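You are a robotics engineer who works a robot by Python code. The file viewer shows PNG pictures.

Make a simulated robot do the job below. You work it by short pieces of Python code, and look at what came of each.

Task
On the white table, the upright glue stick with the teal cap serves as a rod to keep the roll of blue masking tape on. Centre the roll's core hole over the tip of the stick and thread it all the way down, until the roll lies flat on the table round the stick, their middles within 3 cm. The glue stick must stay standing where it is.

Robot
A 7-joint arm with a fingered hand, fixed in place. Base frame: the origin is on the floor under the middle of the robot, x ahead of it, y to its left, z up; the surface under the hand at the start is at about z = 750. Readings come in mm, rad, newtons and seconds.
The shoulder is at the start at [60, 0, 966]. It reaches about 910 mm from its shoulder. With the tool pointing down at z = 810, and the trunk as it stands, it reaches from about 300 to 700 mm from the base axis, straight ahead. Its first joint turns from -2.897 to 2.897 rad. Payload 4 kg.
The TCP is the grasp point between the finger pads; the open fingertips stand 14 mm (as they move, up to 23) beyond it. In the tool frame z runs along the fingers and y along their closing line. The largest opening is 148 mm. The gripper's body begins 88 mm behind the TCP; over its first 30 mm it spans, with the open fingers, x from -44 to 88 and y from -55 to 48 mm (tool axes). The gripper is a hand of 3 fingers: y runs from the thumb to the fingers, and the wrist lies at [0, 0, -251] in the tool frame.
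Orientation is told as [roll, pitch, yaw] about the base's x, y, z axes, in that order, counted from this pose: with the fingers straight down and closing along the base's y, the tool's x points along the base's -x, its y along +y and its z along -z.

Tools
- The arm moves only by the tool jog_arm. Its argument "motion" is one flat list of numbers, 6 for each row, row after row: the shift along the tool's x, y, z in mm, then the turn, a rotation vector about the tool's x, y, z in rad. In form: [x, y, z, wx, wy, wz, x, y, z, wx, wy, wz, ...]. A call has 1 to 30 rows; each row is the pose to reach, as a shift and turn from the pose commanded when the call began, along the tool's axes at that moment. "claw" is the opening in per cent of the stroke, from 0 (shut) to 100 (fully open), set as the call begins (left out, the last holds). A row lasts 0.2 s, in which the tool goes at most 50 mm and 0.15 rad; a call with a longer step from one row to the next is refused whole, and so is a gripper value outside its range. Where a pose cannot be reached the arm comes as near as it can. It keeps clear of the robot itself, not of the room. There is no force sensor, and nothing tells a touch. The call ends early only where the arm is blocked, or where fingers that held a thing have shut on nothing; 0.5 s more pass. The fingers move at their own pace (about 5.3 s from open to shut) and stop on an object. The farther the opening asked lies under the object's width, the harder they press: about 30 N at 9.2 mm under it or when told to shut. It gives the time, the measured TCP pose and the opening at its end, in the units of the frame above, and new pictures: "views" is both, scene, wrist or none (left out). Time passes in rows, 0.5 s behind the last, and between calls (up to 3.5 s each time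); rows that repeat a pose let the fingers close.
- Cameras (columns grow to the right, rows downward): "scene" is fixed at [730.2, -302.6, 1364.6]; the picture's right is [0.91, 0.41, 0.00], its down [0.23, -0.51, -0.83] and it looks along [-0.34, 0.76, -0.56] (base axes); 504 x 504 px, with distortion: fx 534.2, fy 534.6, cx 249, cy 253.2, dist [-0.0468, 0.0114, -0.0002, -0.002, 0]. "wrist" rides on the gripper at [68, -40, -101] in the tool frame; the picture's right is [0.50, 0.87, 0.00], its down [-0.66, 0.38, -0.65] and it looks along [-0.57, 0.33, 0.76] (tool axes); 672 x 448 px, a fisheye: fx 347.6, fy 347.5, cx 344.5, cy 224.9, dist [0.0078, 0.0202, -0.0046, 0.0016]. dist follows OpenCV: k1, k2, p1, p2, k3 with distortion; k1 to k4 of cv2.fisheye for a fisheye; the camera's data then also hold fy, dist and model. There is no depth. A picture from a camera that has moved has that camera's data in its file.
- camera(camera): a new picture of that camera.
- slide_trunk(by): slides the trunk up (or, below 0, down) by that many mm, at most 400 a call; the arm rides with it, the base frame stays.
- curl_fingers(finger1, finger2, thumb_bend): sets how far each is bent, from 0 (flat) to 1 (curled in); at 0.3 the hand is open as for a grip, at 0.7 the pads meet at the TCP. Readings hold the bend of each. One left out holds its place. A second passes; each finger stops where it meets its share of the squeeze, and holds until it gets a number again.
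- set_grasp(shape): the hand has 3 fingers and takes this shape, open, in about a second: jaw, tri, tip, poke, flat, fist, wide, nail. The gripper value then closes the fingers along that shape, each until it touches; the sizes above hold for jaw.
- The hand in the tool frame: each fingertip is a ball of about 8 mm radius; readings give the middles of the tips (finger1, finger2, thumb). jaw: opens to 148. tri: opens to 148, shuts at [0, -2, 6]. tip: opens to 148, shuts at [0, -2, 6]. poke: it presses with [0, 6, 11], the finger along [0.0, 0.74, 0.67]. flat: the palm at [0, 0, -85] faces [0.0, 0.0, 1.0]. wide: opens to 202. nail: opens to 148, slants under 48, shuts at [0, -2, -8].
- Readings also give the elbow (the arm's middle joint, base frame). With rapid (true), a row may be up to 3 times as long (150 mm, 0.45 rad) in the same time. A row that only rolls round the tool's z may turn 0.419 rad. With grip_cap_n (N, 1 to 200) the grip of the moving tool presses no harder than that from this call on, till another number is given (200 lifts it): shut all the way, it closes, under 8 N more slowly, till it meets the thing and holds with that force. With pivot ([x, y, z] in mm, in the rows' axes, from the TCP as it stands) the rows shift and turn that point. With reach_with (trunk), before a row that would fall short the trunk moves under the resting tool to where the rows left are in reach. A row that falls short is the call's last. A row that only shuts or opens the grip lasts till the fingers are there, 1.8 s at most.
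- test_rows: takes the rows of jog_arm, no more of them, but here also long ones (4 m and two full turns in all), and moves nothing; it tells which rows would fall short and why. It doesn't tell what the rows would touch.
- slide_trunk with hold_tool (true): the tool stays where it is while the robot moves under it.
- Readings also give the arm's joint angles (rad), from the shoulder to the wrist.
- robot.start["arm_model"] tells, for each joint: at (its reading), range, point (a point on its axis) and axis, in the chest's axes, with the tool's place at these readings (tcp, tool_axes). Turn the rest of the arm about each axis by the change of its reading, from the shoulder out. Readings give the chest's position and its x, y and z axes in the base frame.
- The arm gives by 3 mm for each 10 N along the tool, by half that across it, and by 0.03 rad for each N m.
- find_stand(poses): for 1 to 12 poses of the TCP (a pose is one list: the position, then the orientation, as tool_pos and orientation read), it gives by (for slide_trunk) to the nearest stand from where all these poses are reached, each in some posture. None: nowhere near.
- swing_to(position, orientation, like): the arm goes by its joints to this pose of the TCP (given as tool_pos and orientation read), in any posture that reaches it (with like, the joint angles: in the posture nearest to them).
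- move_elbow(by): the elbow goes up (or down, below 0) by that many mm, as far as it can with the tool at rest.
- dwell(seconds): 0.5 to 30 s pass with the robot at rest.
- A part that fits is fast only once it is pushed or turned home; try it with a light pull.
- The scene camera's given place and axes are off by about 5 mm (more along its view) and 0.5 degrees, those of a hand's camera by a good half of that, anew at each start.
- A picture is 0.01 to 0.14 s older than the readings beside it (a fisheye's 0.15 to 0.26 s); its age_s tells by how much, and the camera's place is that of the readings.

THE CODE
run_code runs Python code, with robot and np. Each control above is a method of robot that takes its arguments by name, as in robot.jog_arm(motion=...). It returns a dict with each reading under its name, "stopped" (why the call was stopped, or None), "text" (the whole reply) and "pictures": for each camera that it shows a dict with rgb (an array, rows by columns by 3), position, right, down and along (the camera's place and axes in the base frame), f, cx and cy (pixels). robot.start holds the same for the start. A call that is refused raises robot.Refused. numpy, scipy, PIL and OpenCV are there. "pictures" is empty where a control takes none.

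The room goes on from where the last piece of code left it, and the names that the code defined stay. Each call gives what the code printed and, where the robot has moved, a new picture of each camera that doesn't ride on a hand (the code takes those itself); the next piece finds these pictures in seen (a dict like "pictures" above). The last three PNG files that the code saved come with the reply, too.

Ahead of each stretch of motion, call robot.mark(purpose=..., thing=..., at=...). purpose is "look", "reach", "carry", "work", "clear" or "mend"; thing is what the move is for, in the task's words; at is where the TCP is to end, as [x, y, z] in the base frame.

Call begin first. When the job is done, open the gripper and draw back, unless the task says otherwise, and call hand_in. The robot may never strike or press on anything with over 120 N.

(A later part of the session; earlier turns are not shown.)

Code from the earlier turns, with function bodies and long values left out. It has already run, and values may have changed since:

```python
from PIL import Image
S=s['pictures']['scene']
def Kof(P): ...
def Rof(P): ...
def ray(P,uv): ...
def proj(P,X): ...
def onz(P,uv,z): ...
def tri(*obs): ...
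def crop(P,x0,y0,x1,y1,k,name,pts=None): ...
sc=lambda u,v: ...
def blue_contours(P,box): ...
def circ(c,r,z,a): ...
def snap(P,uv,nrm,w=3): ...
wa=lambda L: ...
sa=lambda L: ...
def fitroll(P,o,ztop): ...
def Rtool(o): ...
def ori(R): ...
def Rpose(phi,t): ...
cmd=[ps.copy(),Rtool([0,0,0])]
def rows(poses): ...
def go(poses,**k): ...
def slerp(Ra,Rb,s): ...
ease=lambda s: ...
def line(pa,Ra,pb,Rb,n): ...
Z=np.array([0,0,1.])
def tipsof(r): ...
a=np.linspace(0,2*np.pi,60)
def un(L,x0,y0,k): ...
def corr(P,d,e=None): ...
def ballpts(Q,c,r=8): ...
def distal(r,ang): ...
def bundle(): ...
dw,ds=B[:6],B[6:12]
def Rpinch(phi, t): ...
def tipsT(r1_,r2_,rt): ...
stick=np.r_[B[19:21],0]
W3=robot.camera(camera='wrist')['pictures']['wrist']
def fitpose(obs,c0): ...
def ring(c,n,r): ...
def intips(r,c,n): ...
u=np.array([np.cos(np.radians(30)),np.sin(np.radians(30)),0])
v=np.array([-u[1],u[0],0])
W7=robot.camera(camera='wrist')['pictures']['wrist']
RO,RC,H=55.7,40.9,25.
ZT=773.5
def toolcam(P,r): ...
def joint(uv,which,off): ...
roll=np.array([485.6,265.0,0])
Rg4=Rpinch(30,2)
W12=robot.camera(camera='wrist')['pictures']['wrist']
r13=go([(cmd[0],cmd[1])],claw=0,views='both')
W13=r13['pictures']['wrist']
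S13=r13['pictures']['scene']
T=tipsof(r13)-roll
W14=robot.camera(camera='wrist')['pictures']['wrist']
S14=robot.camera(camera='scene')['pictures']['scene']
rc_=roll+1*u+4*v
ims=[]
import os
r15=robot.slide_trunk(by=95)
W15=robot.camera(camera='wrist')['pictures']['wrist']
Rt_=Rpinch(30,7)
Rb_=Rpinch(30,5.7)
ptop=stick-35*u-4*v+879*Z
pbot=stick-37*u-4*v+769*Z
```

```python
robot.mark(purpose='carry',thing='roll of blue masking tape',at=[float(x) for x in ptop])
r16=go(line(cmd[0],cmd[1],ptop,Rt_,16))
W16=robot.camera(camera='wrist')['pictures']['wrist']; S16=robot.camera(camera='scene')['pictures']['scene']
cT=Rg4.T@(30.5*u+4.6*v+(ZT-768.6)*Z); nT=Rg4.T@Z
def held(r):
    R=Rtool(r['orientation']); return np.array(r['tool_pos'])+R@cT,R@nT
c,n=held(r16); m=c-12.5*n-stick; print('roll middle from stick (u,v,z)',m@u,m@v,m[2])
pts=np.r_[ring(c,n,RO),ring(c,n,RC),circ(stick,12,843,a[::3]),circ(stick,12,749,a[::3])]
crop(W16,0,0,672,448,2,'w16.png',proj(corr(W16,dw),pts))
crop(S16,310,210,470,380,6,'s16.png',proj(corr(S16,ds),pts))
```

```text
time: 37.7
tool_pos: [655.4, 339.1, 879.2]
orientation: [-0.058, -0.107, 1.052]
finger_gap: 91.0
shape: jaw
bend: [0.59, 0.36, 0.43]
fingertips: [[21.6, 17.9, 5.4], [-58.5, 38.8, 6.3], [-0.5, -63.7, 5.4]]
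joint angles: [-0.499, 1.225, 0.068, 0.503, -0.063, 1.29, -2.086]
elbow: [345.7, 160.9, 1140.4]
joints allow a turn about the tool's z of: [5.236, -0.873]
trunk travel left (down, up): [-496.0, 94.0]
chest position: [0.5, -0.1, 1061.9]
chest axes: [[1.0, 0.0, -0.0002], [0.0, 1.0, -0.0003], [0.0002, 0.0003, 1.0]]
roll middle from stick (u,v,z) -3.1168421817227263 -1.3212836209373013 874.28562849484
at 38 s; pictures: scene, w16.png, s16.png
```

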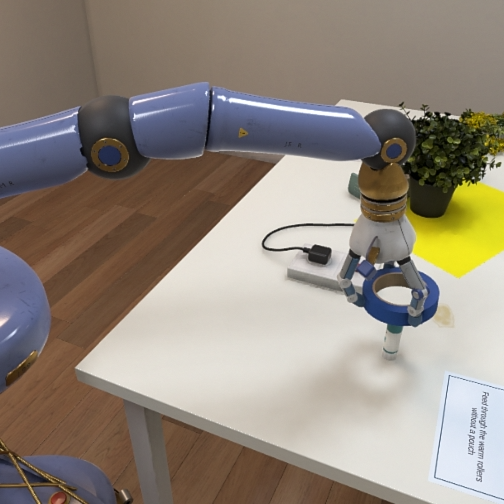

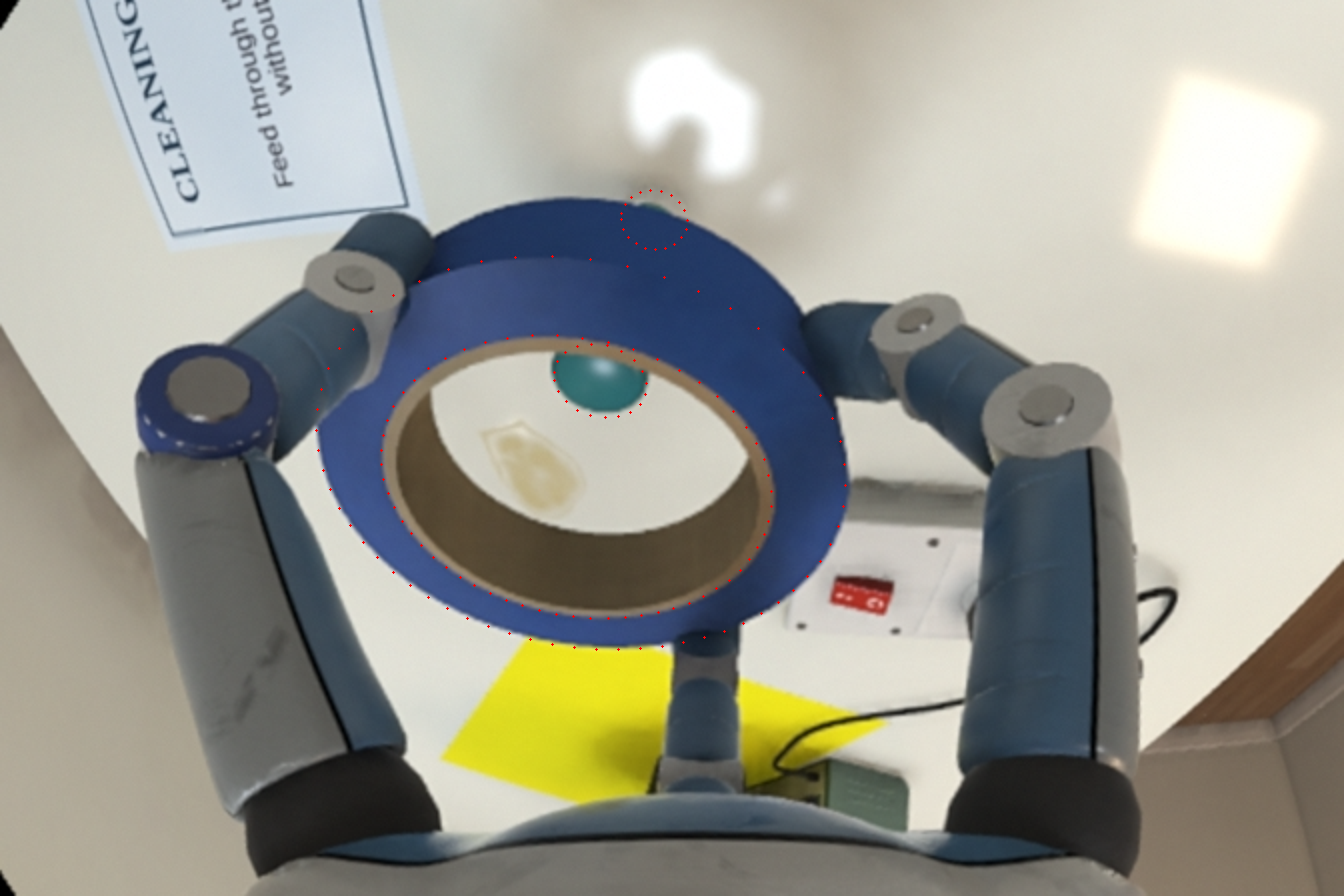

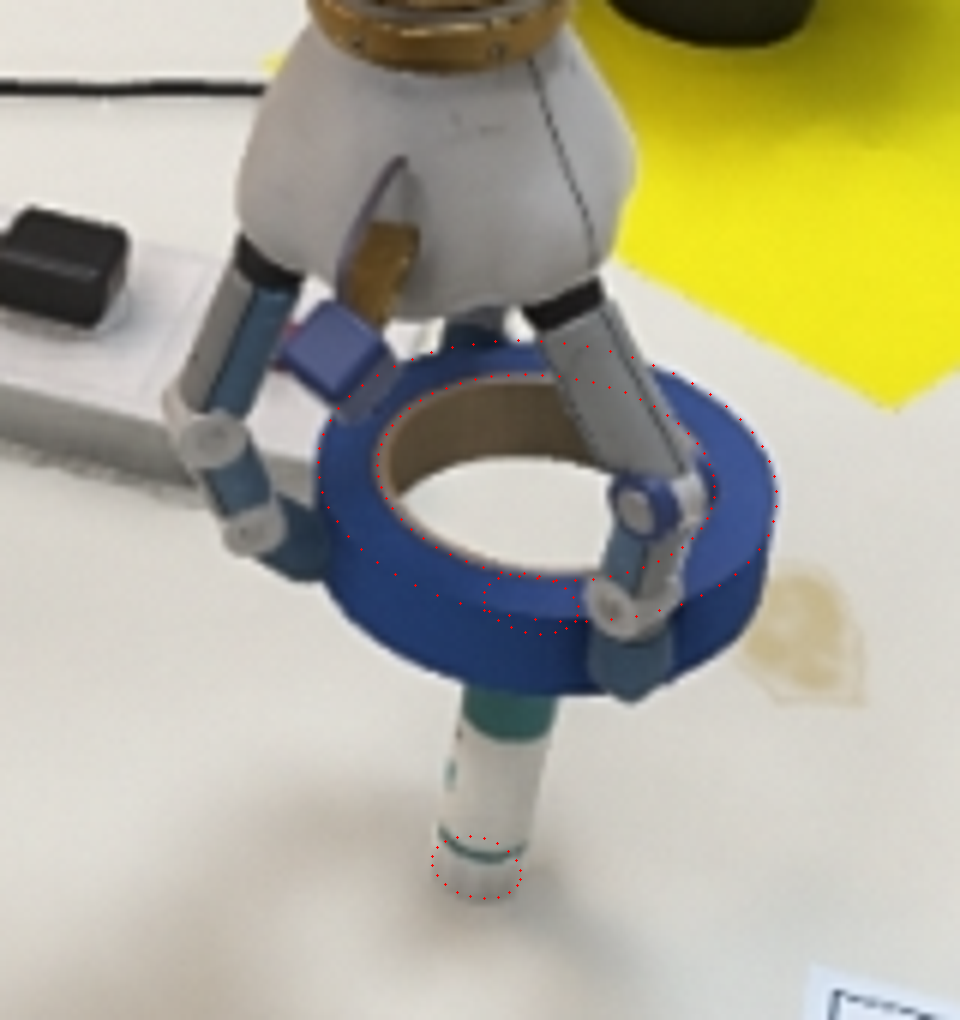

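```python
pbot=stick-37*u-3*v+768.5*Z; Rb_=Rpinch(30,5.4)
robot.mark(purpose='carry',thing='roll of blue masking tape',at=[float(x) for x in pbot])
P=line(cmd[0],cmd[1],pbot,Rb_,15)
t=robot.test_rows(motion=rows(P))['text']; print(t); assert 'every row is in reach' in t
r17=go(P)
W17=robot.camera(camera='wrist')['pictures']['wrist']; S17=robot.camera(camera='scene')['pictures']['scene']
c,n=held(r17); m=c-12.5*n-stick; print('roll middle from stick (u,v,z)',m@u,m@v,m[2]); zz=ring(c-H*n,n,RO)[:,2]; print(zz.min(),zz.max())
pts=np.r_[ring(c,n,RO),ring(c,n,RC),circ(stick,12,843,a[::3]),circ(stick,12,749,a[::3])]
crop(W17,0,0,672,448,2,'w17.png',proj(corr(W17,dw),pts))
crop(S17,310,240,470,410,6,'s17.png',proj(corr(S17,ds),pts))
```

```text
every row is in reach
fingertips at the last pose, as now bent (base frame): [[627.0, 330.0, 761.0], [648.0, 409.0, 765.0], [708.0, 308.0, 766.0]]
time: 40.9
tool_pos: [653.7, 340.2, 768.2]
orientation: [-0.048, -0.082, 1.05]
finger_gap: 90.6
shape: jaw
bend: [0.59, 0.36, 0.44]
fingertips: [[22.0, 18.6, 4.8], [-58.0, 39.5, 6.4], [0.1, -61.9, 5.1]]
joint angles: [-0.504, 1.419, 0.072, 0.445, -0.075, 1.18, -2.082]
elbow: [356.1, 165.6, 1075.4]
joints allow a turn about the tool's z of: [5.236, -0.873]
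trunk travel left (down, up): [-496.0, 94.0]
chest position: [0.6, -0.1, 1061.9]
chest axes: [[1.0, 0.0, -0.0003], [0.0, 1.0, -0.0002], [0.0003, 0.0002, 1.0]]
roll middle from stick (u,v,z) -4.176183560221615 0.42740050244375194 762.4429645884854
746.6238158046443 753.3098818209082
at 41 s; pictures: scene, w17.png, s17.png
```

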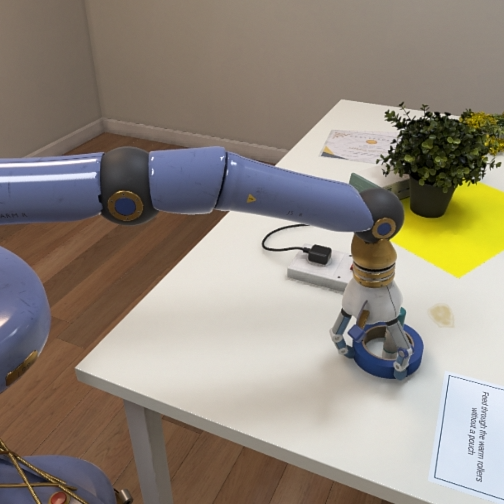

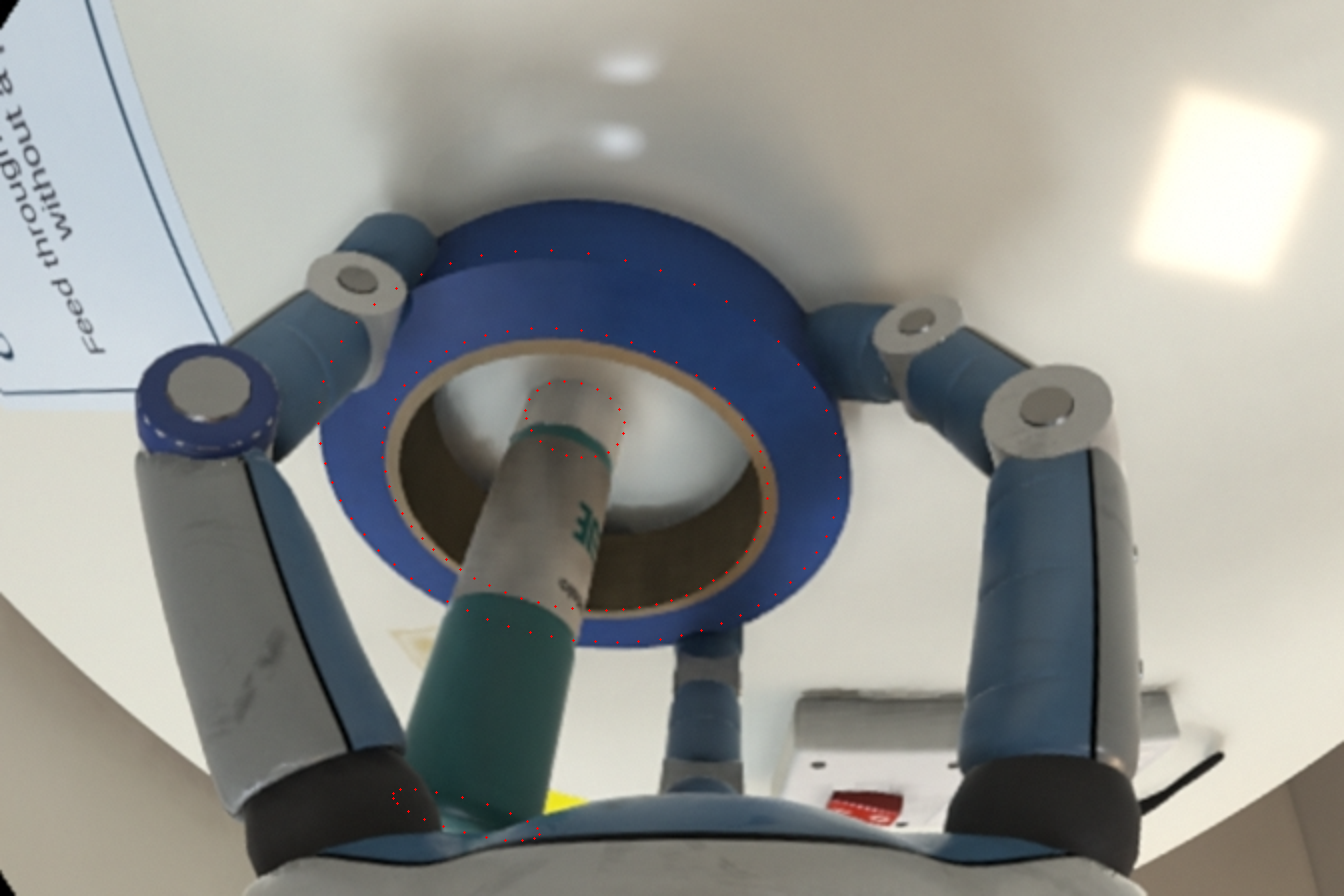

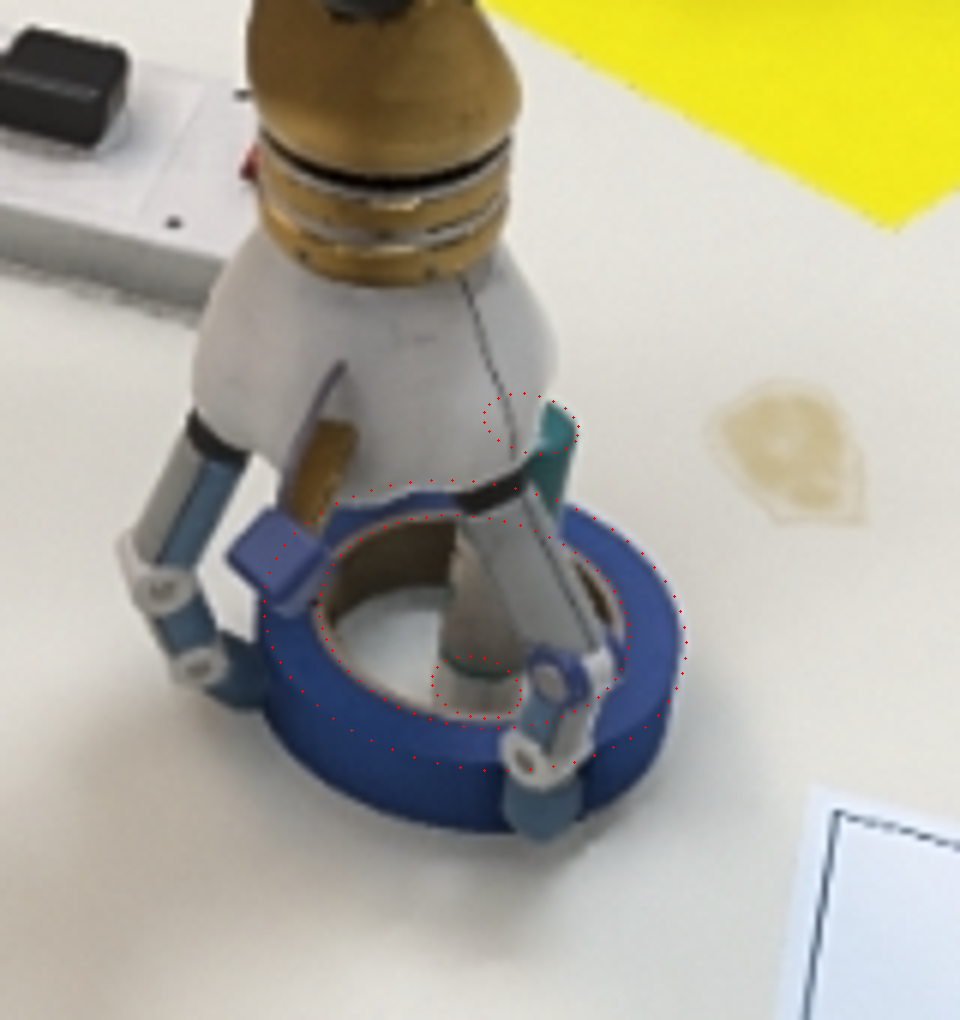

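```python
pend=stick-130*u+905*Z
robot.mark(purpose='clear',thing='roll of blue masking tape',at=[float(x) for x in pend])
r18=robot.curl_fingers(finger1=0.5,finger2=0.3,thumb_bend=0.3); print(r18['text'])
W18=robot.camera(camera='wrist')['pictures']['wrist']; S18=robot.camera(camera='scene')['pictures']['scene']
rc_=stick-5*u+1*v
T=tipsof(r18)-rc_; print(np.c_[T@u,T@v,T[:,2],np.hypot(T[:,0],T[:,1])])
pts=np.r_[circ(rc_,RO,ZT,a),circ(rc_,RC,ZT,a),circ(stick,12,843,a[::3]),circ(stick,12,749,a[::3])]
crop(W18,0,0,672,448,2,'w18.png',proj(corr(W18,dw),pts))
crop(S18,310,240,470,410,6,'s18.png',proj(corr(S18,ds),pts))
```

```text
time: 42.2
tool_pos: [653.7, 340.2, 768.5]
orientation: [-0.049, -0.085, 1.051]
finger_gap: 104.7
shape: fingers
bend: [0.5, 0.3, 0.32]
fingertips: [[36.6, 26.4, 4.8], [-69.5, 46.1, 6.3], [0.0, -87.1, 4.2]]
joint angles: [-0.504, 1.419, 0.072, 0.443, -0.075, 1.182, -2.082]
elbow: [356.1, 165.6, 1075.4]
trunk travel left (down, up): [-496.0, 94.0]
chest position: [0.4, -0.2, 1061.9]
chest axes: [[1.0, 0.0, -0.0001], [0.0, 1.0, -0.0002], [0.0001, 0.0002, 1.0]]
[[-74.29  -0.71 759.33  74.3 ]
 [  7.37  69.54 765.88  69.93]
 [ 13.81 -80.55 768.57  81.73]]
at 42 s; pictures: scene, w18.png, s18.png
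```

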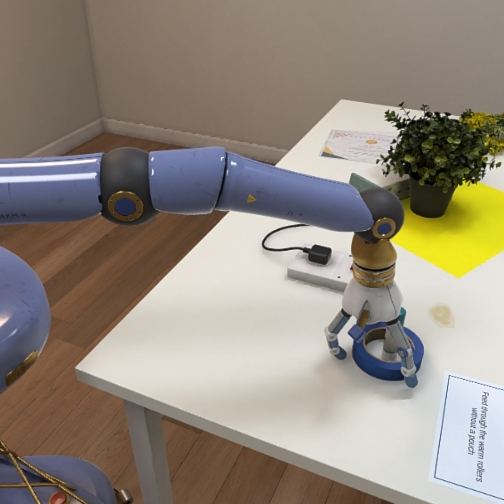

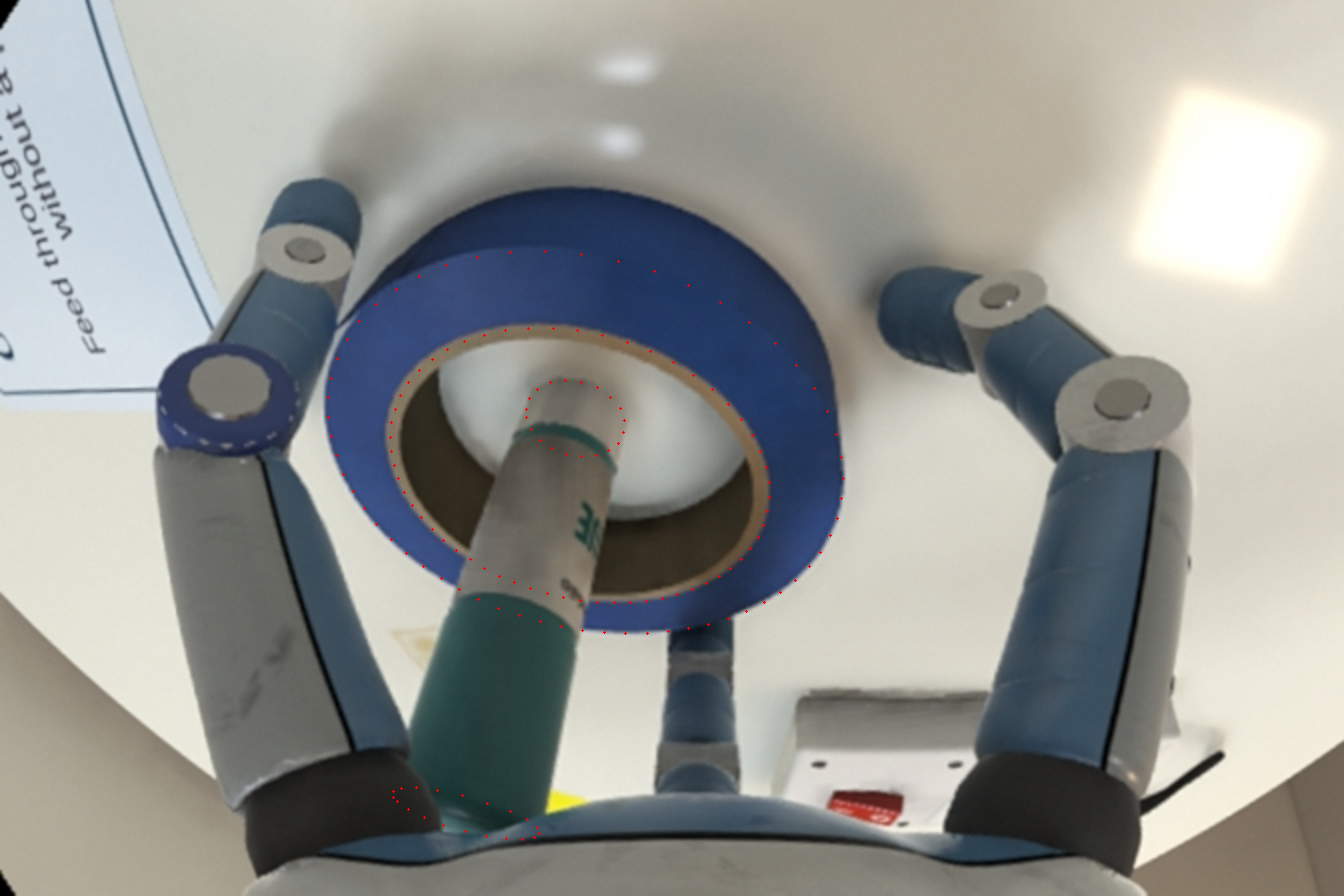

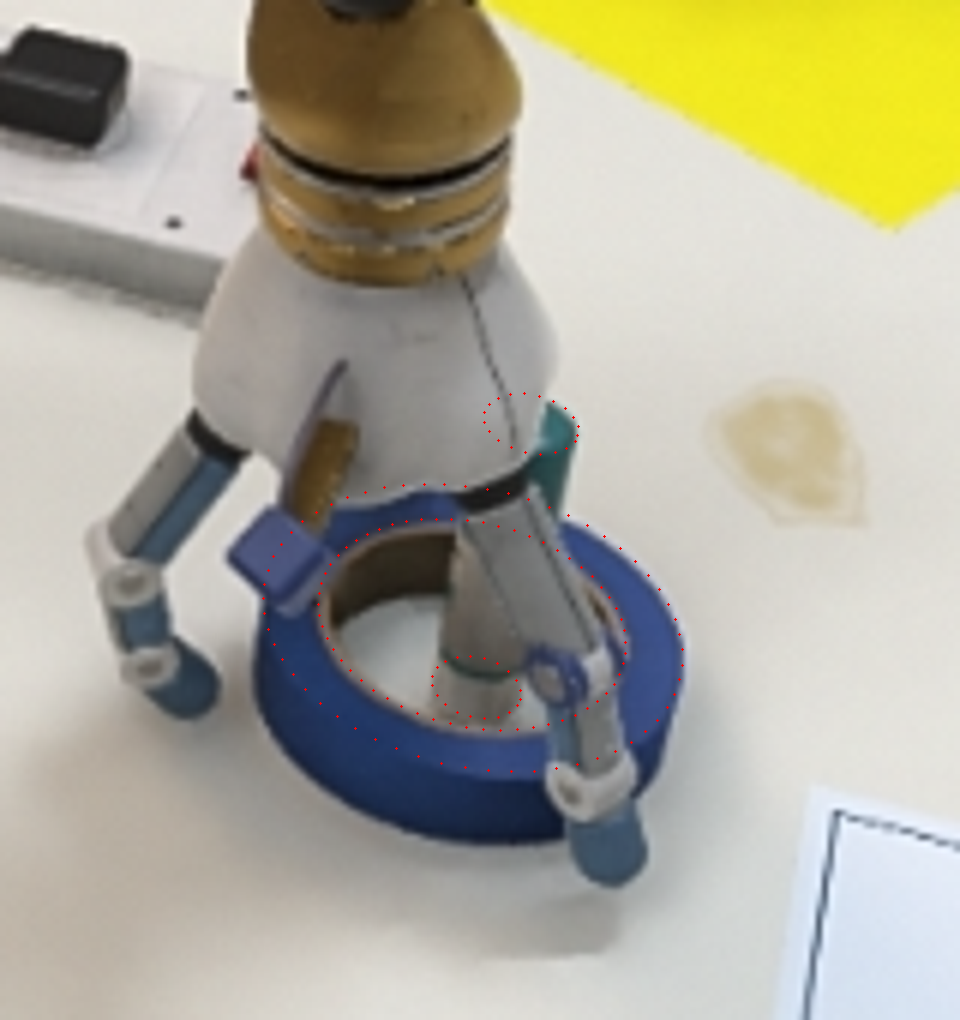

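```python
p0=cmd[0].copy(); P=[]; N=10
for i in range(1,N+1):
    s=ease(i/N); P.append((p0+105*s*Z-25*max(0,(s-.33)/.67)**2*u,Rb_))
go(P)
r19=go(line(cmd[0],cmd[1],pend,Rpinch(30,2),8),claw=100)
W19=robot.camera(camera='wrist')['pictures']['wrist']; S19=robot.camera(camera='scene')['pictures']['scene']
crop(W19,0,0,672,448,2,'w19.png',proj(corr(W19,dw),pts))
crop(S19,320,280,470,400,7,'s19.png',proj(corr(S19,ds),pts))
Image.fromarray(np.hstack([S['rgb'],S19['rgb']])).save('ba.png')
```

```text
time: 44.6
tool_pos: [631.2, 327.6, 874.7]
orientation: [-0.046, -0.081, 1.05]
finger_gap: 96.7
shape: fingers
bend: [0.5, 0.3, 0.31]
fingertips: [[39.4, 21.4, 5.8], [-70.4, 41.2, 5.8], [0.2, -81.6, 6.3]]
joint angles: [-0.489, 1.094, 0.082, 0.778, -0.079, 1.178, -2.07]
elbow: [335.5, 151.5, 1183.9]
joints allow a turn about the tool's z of: [5.411, -1.047]
trunk travel left (down, up): [-496.0, 94.0]
chest position: [0.3, -0.3, 1061.9]
chest axes: [[1.0, 0.0, 0.0], [0.0, 1.0, -0.0001], [0.0, 0.0001, 1.0]]
time: 46.5
tool_pos: [570.0, 296.3, 905.1]
orientation: [-0.016, -0.033, 1.046]
finger_gap: 146.3
shape: jaw
bend: [0.3, 0.3, 0.31]
fingertips: [[70.9, 42.1, 6.4], [-70.9, 40.2, 6.9], [0.2, -81.6, 6.3]]
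joint angles: [-0.499, 0.831, 0.047, 1.183, -0.038, 1.094, -2.07]
elbow: [298.2, 131.0, 1258.7]
joints allow a turn about the tool's z of: [5.585, -1.222]
trunk travel left (down, up): [-496.0, 94.0]
chest position: [0.2, -0.9, 1059.7]
chest axes: [[1.0, 0.0, 0.0], [0.0, 1.0, -0.0001], [0.0, 0.0001, 1.0]]
at 46 s; pictures: scene, w19.png, s19.png, ba.png
```

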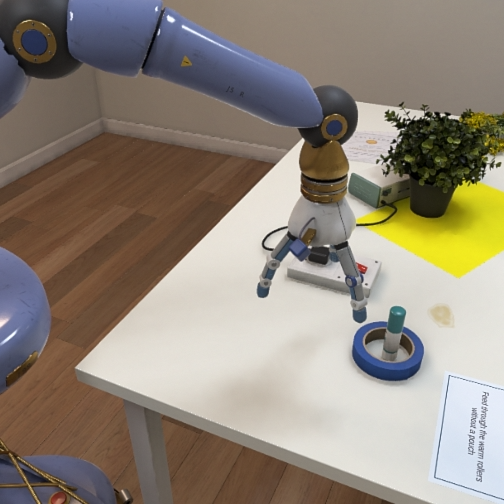

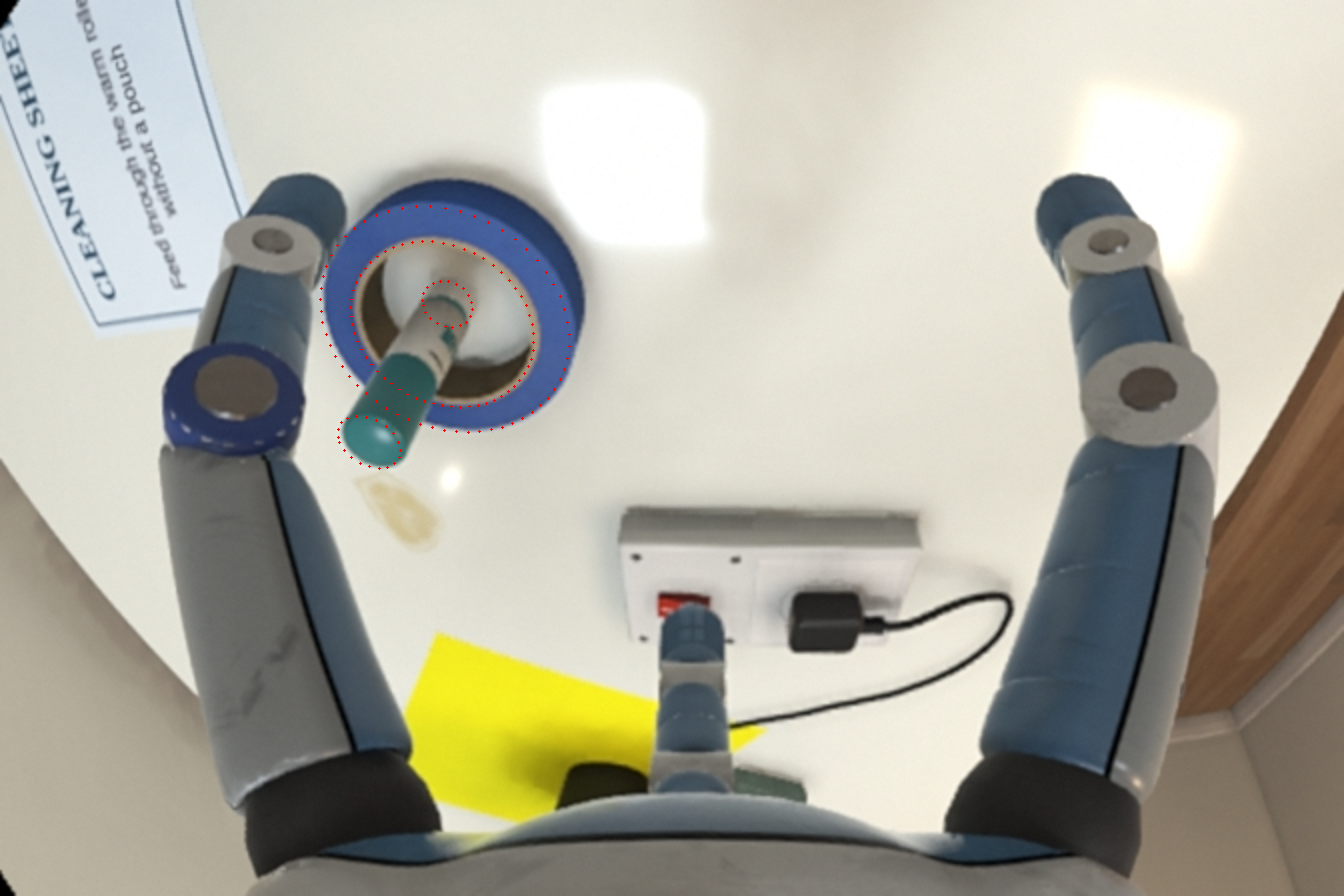

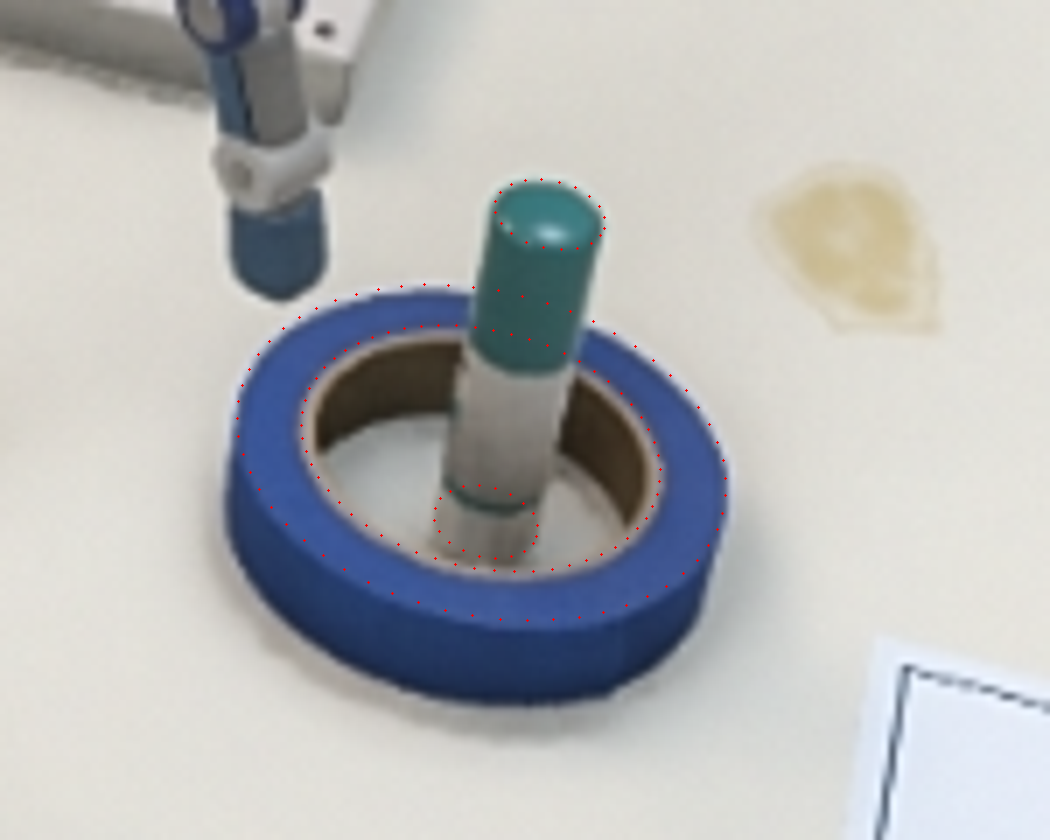

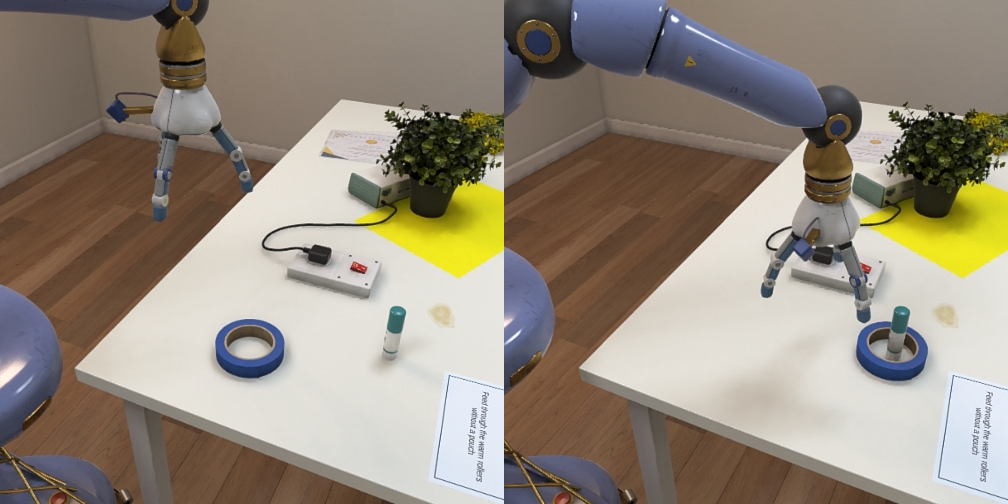

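Request:
hand_in()

```text
Handed in.
```

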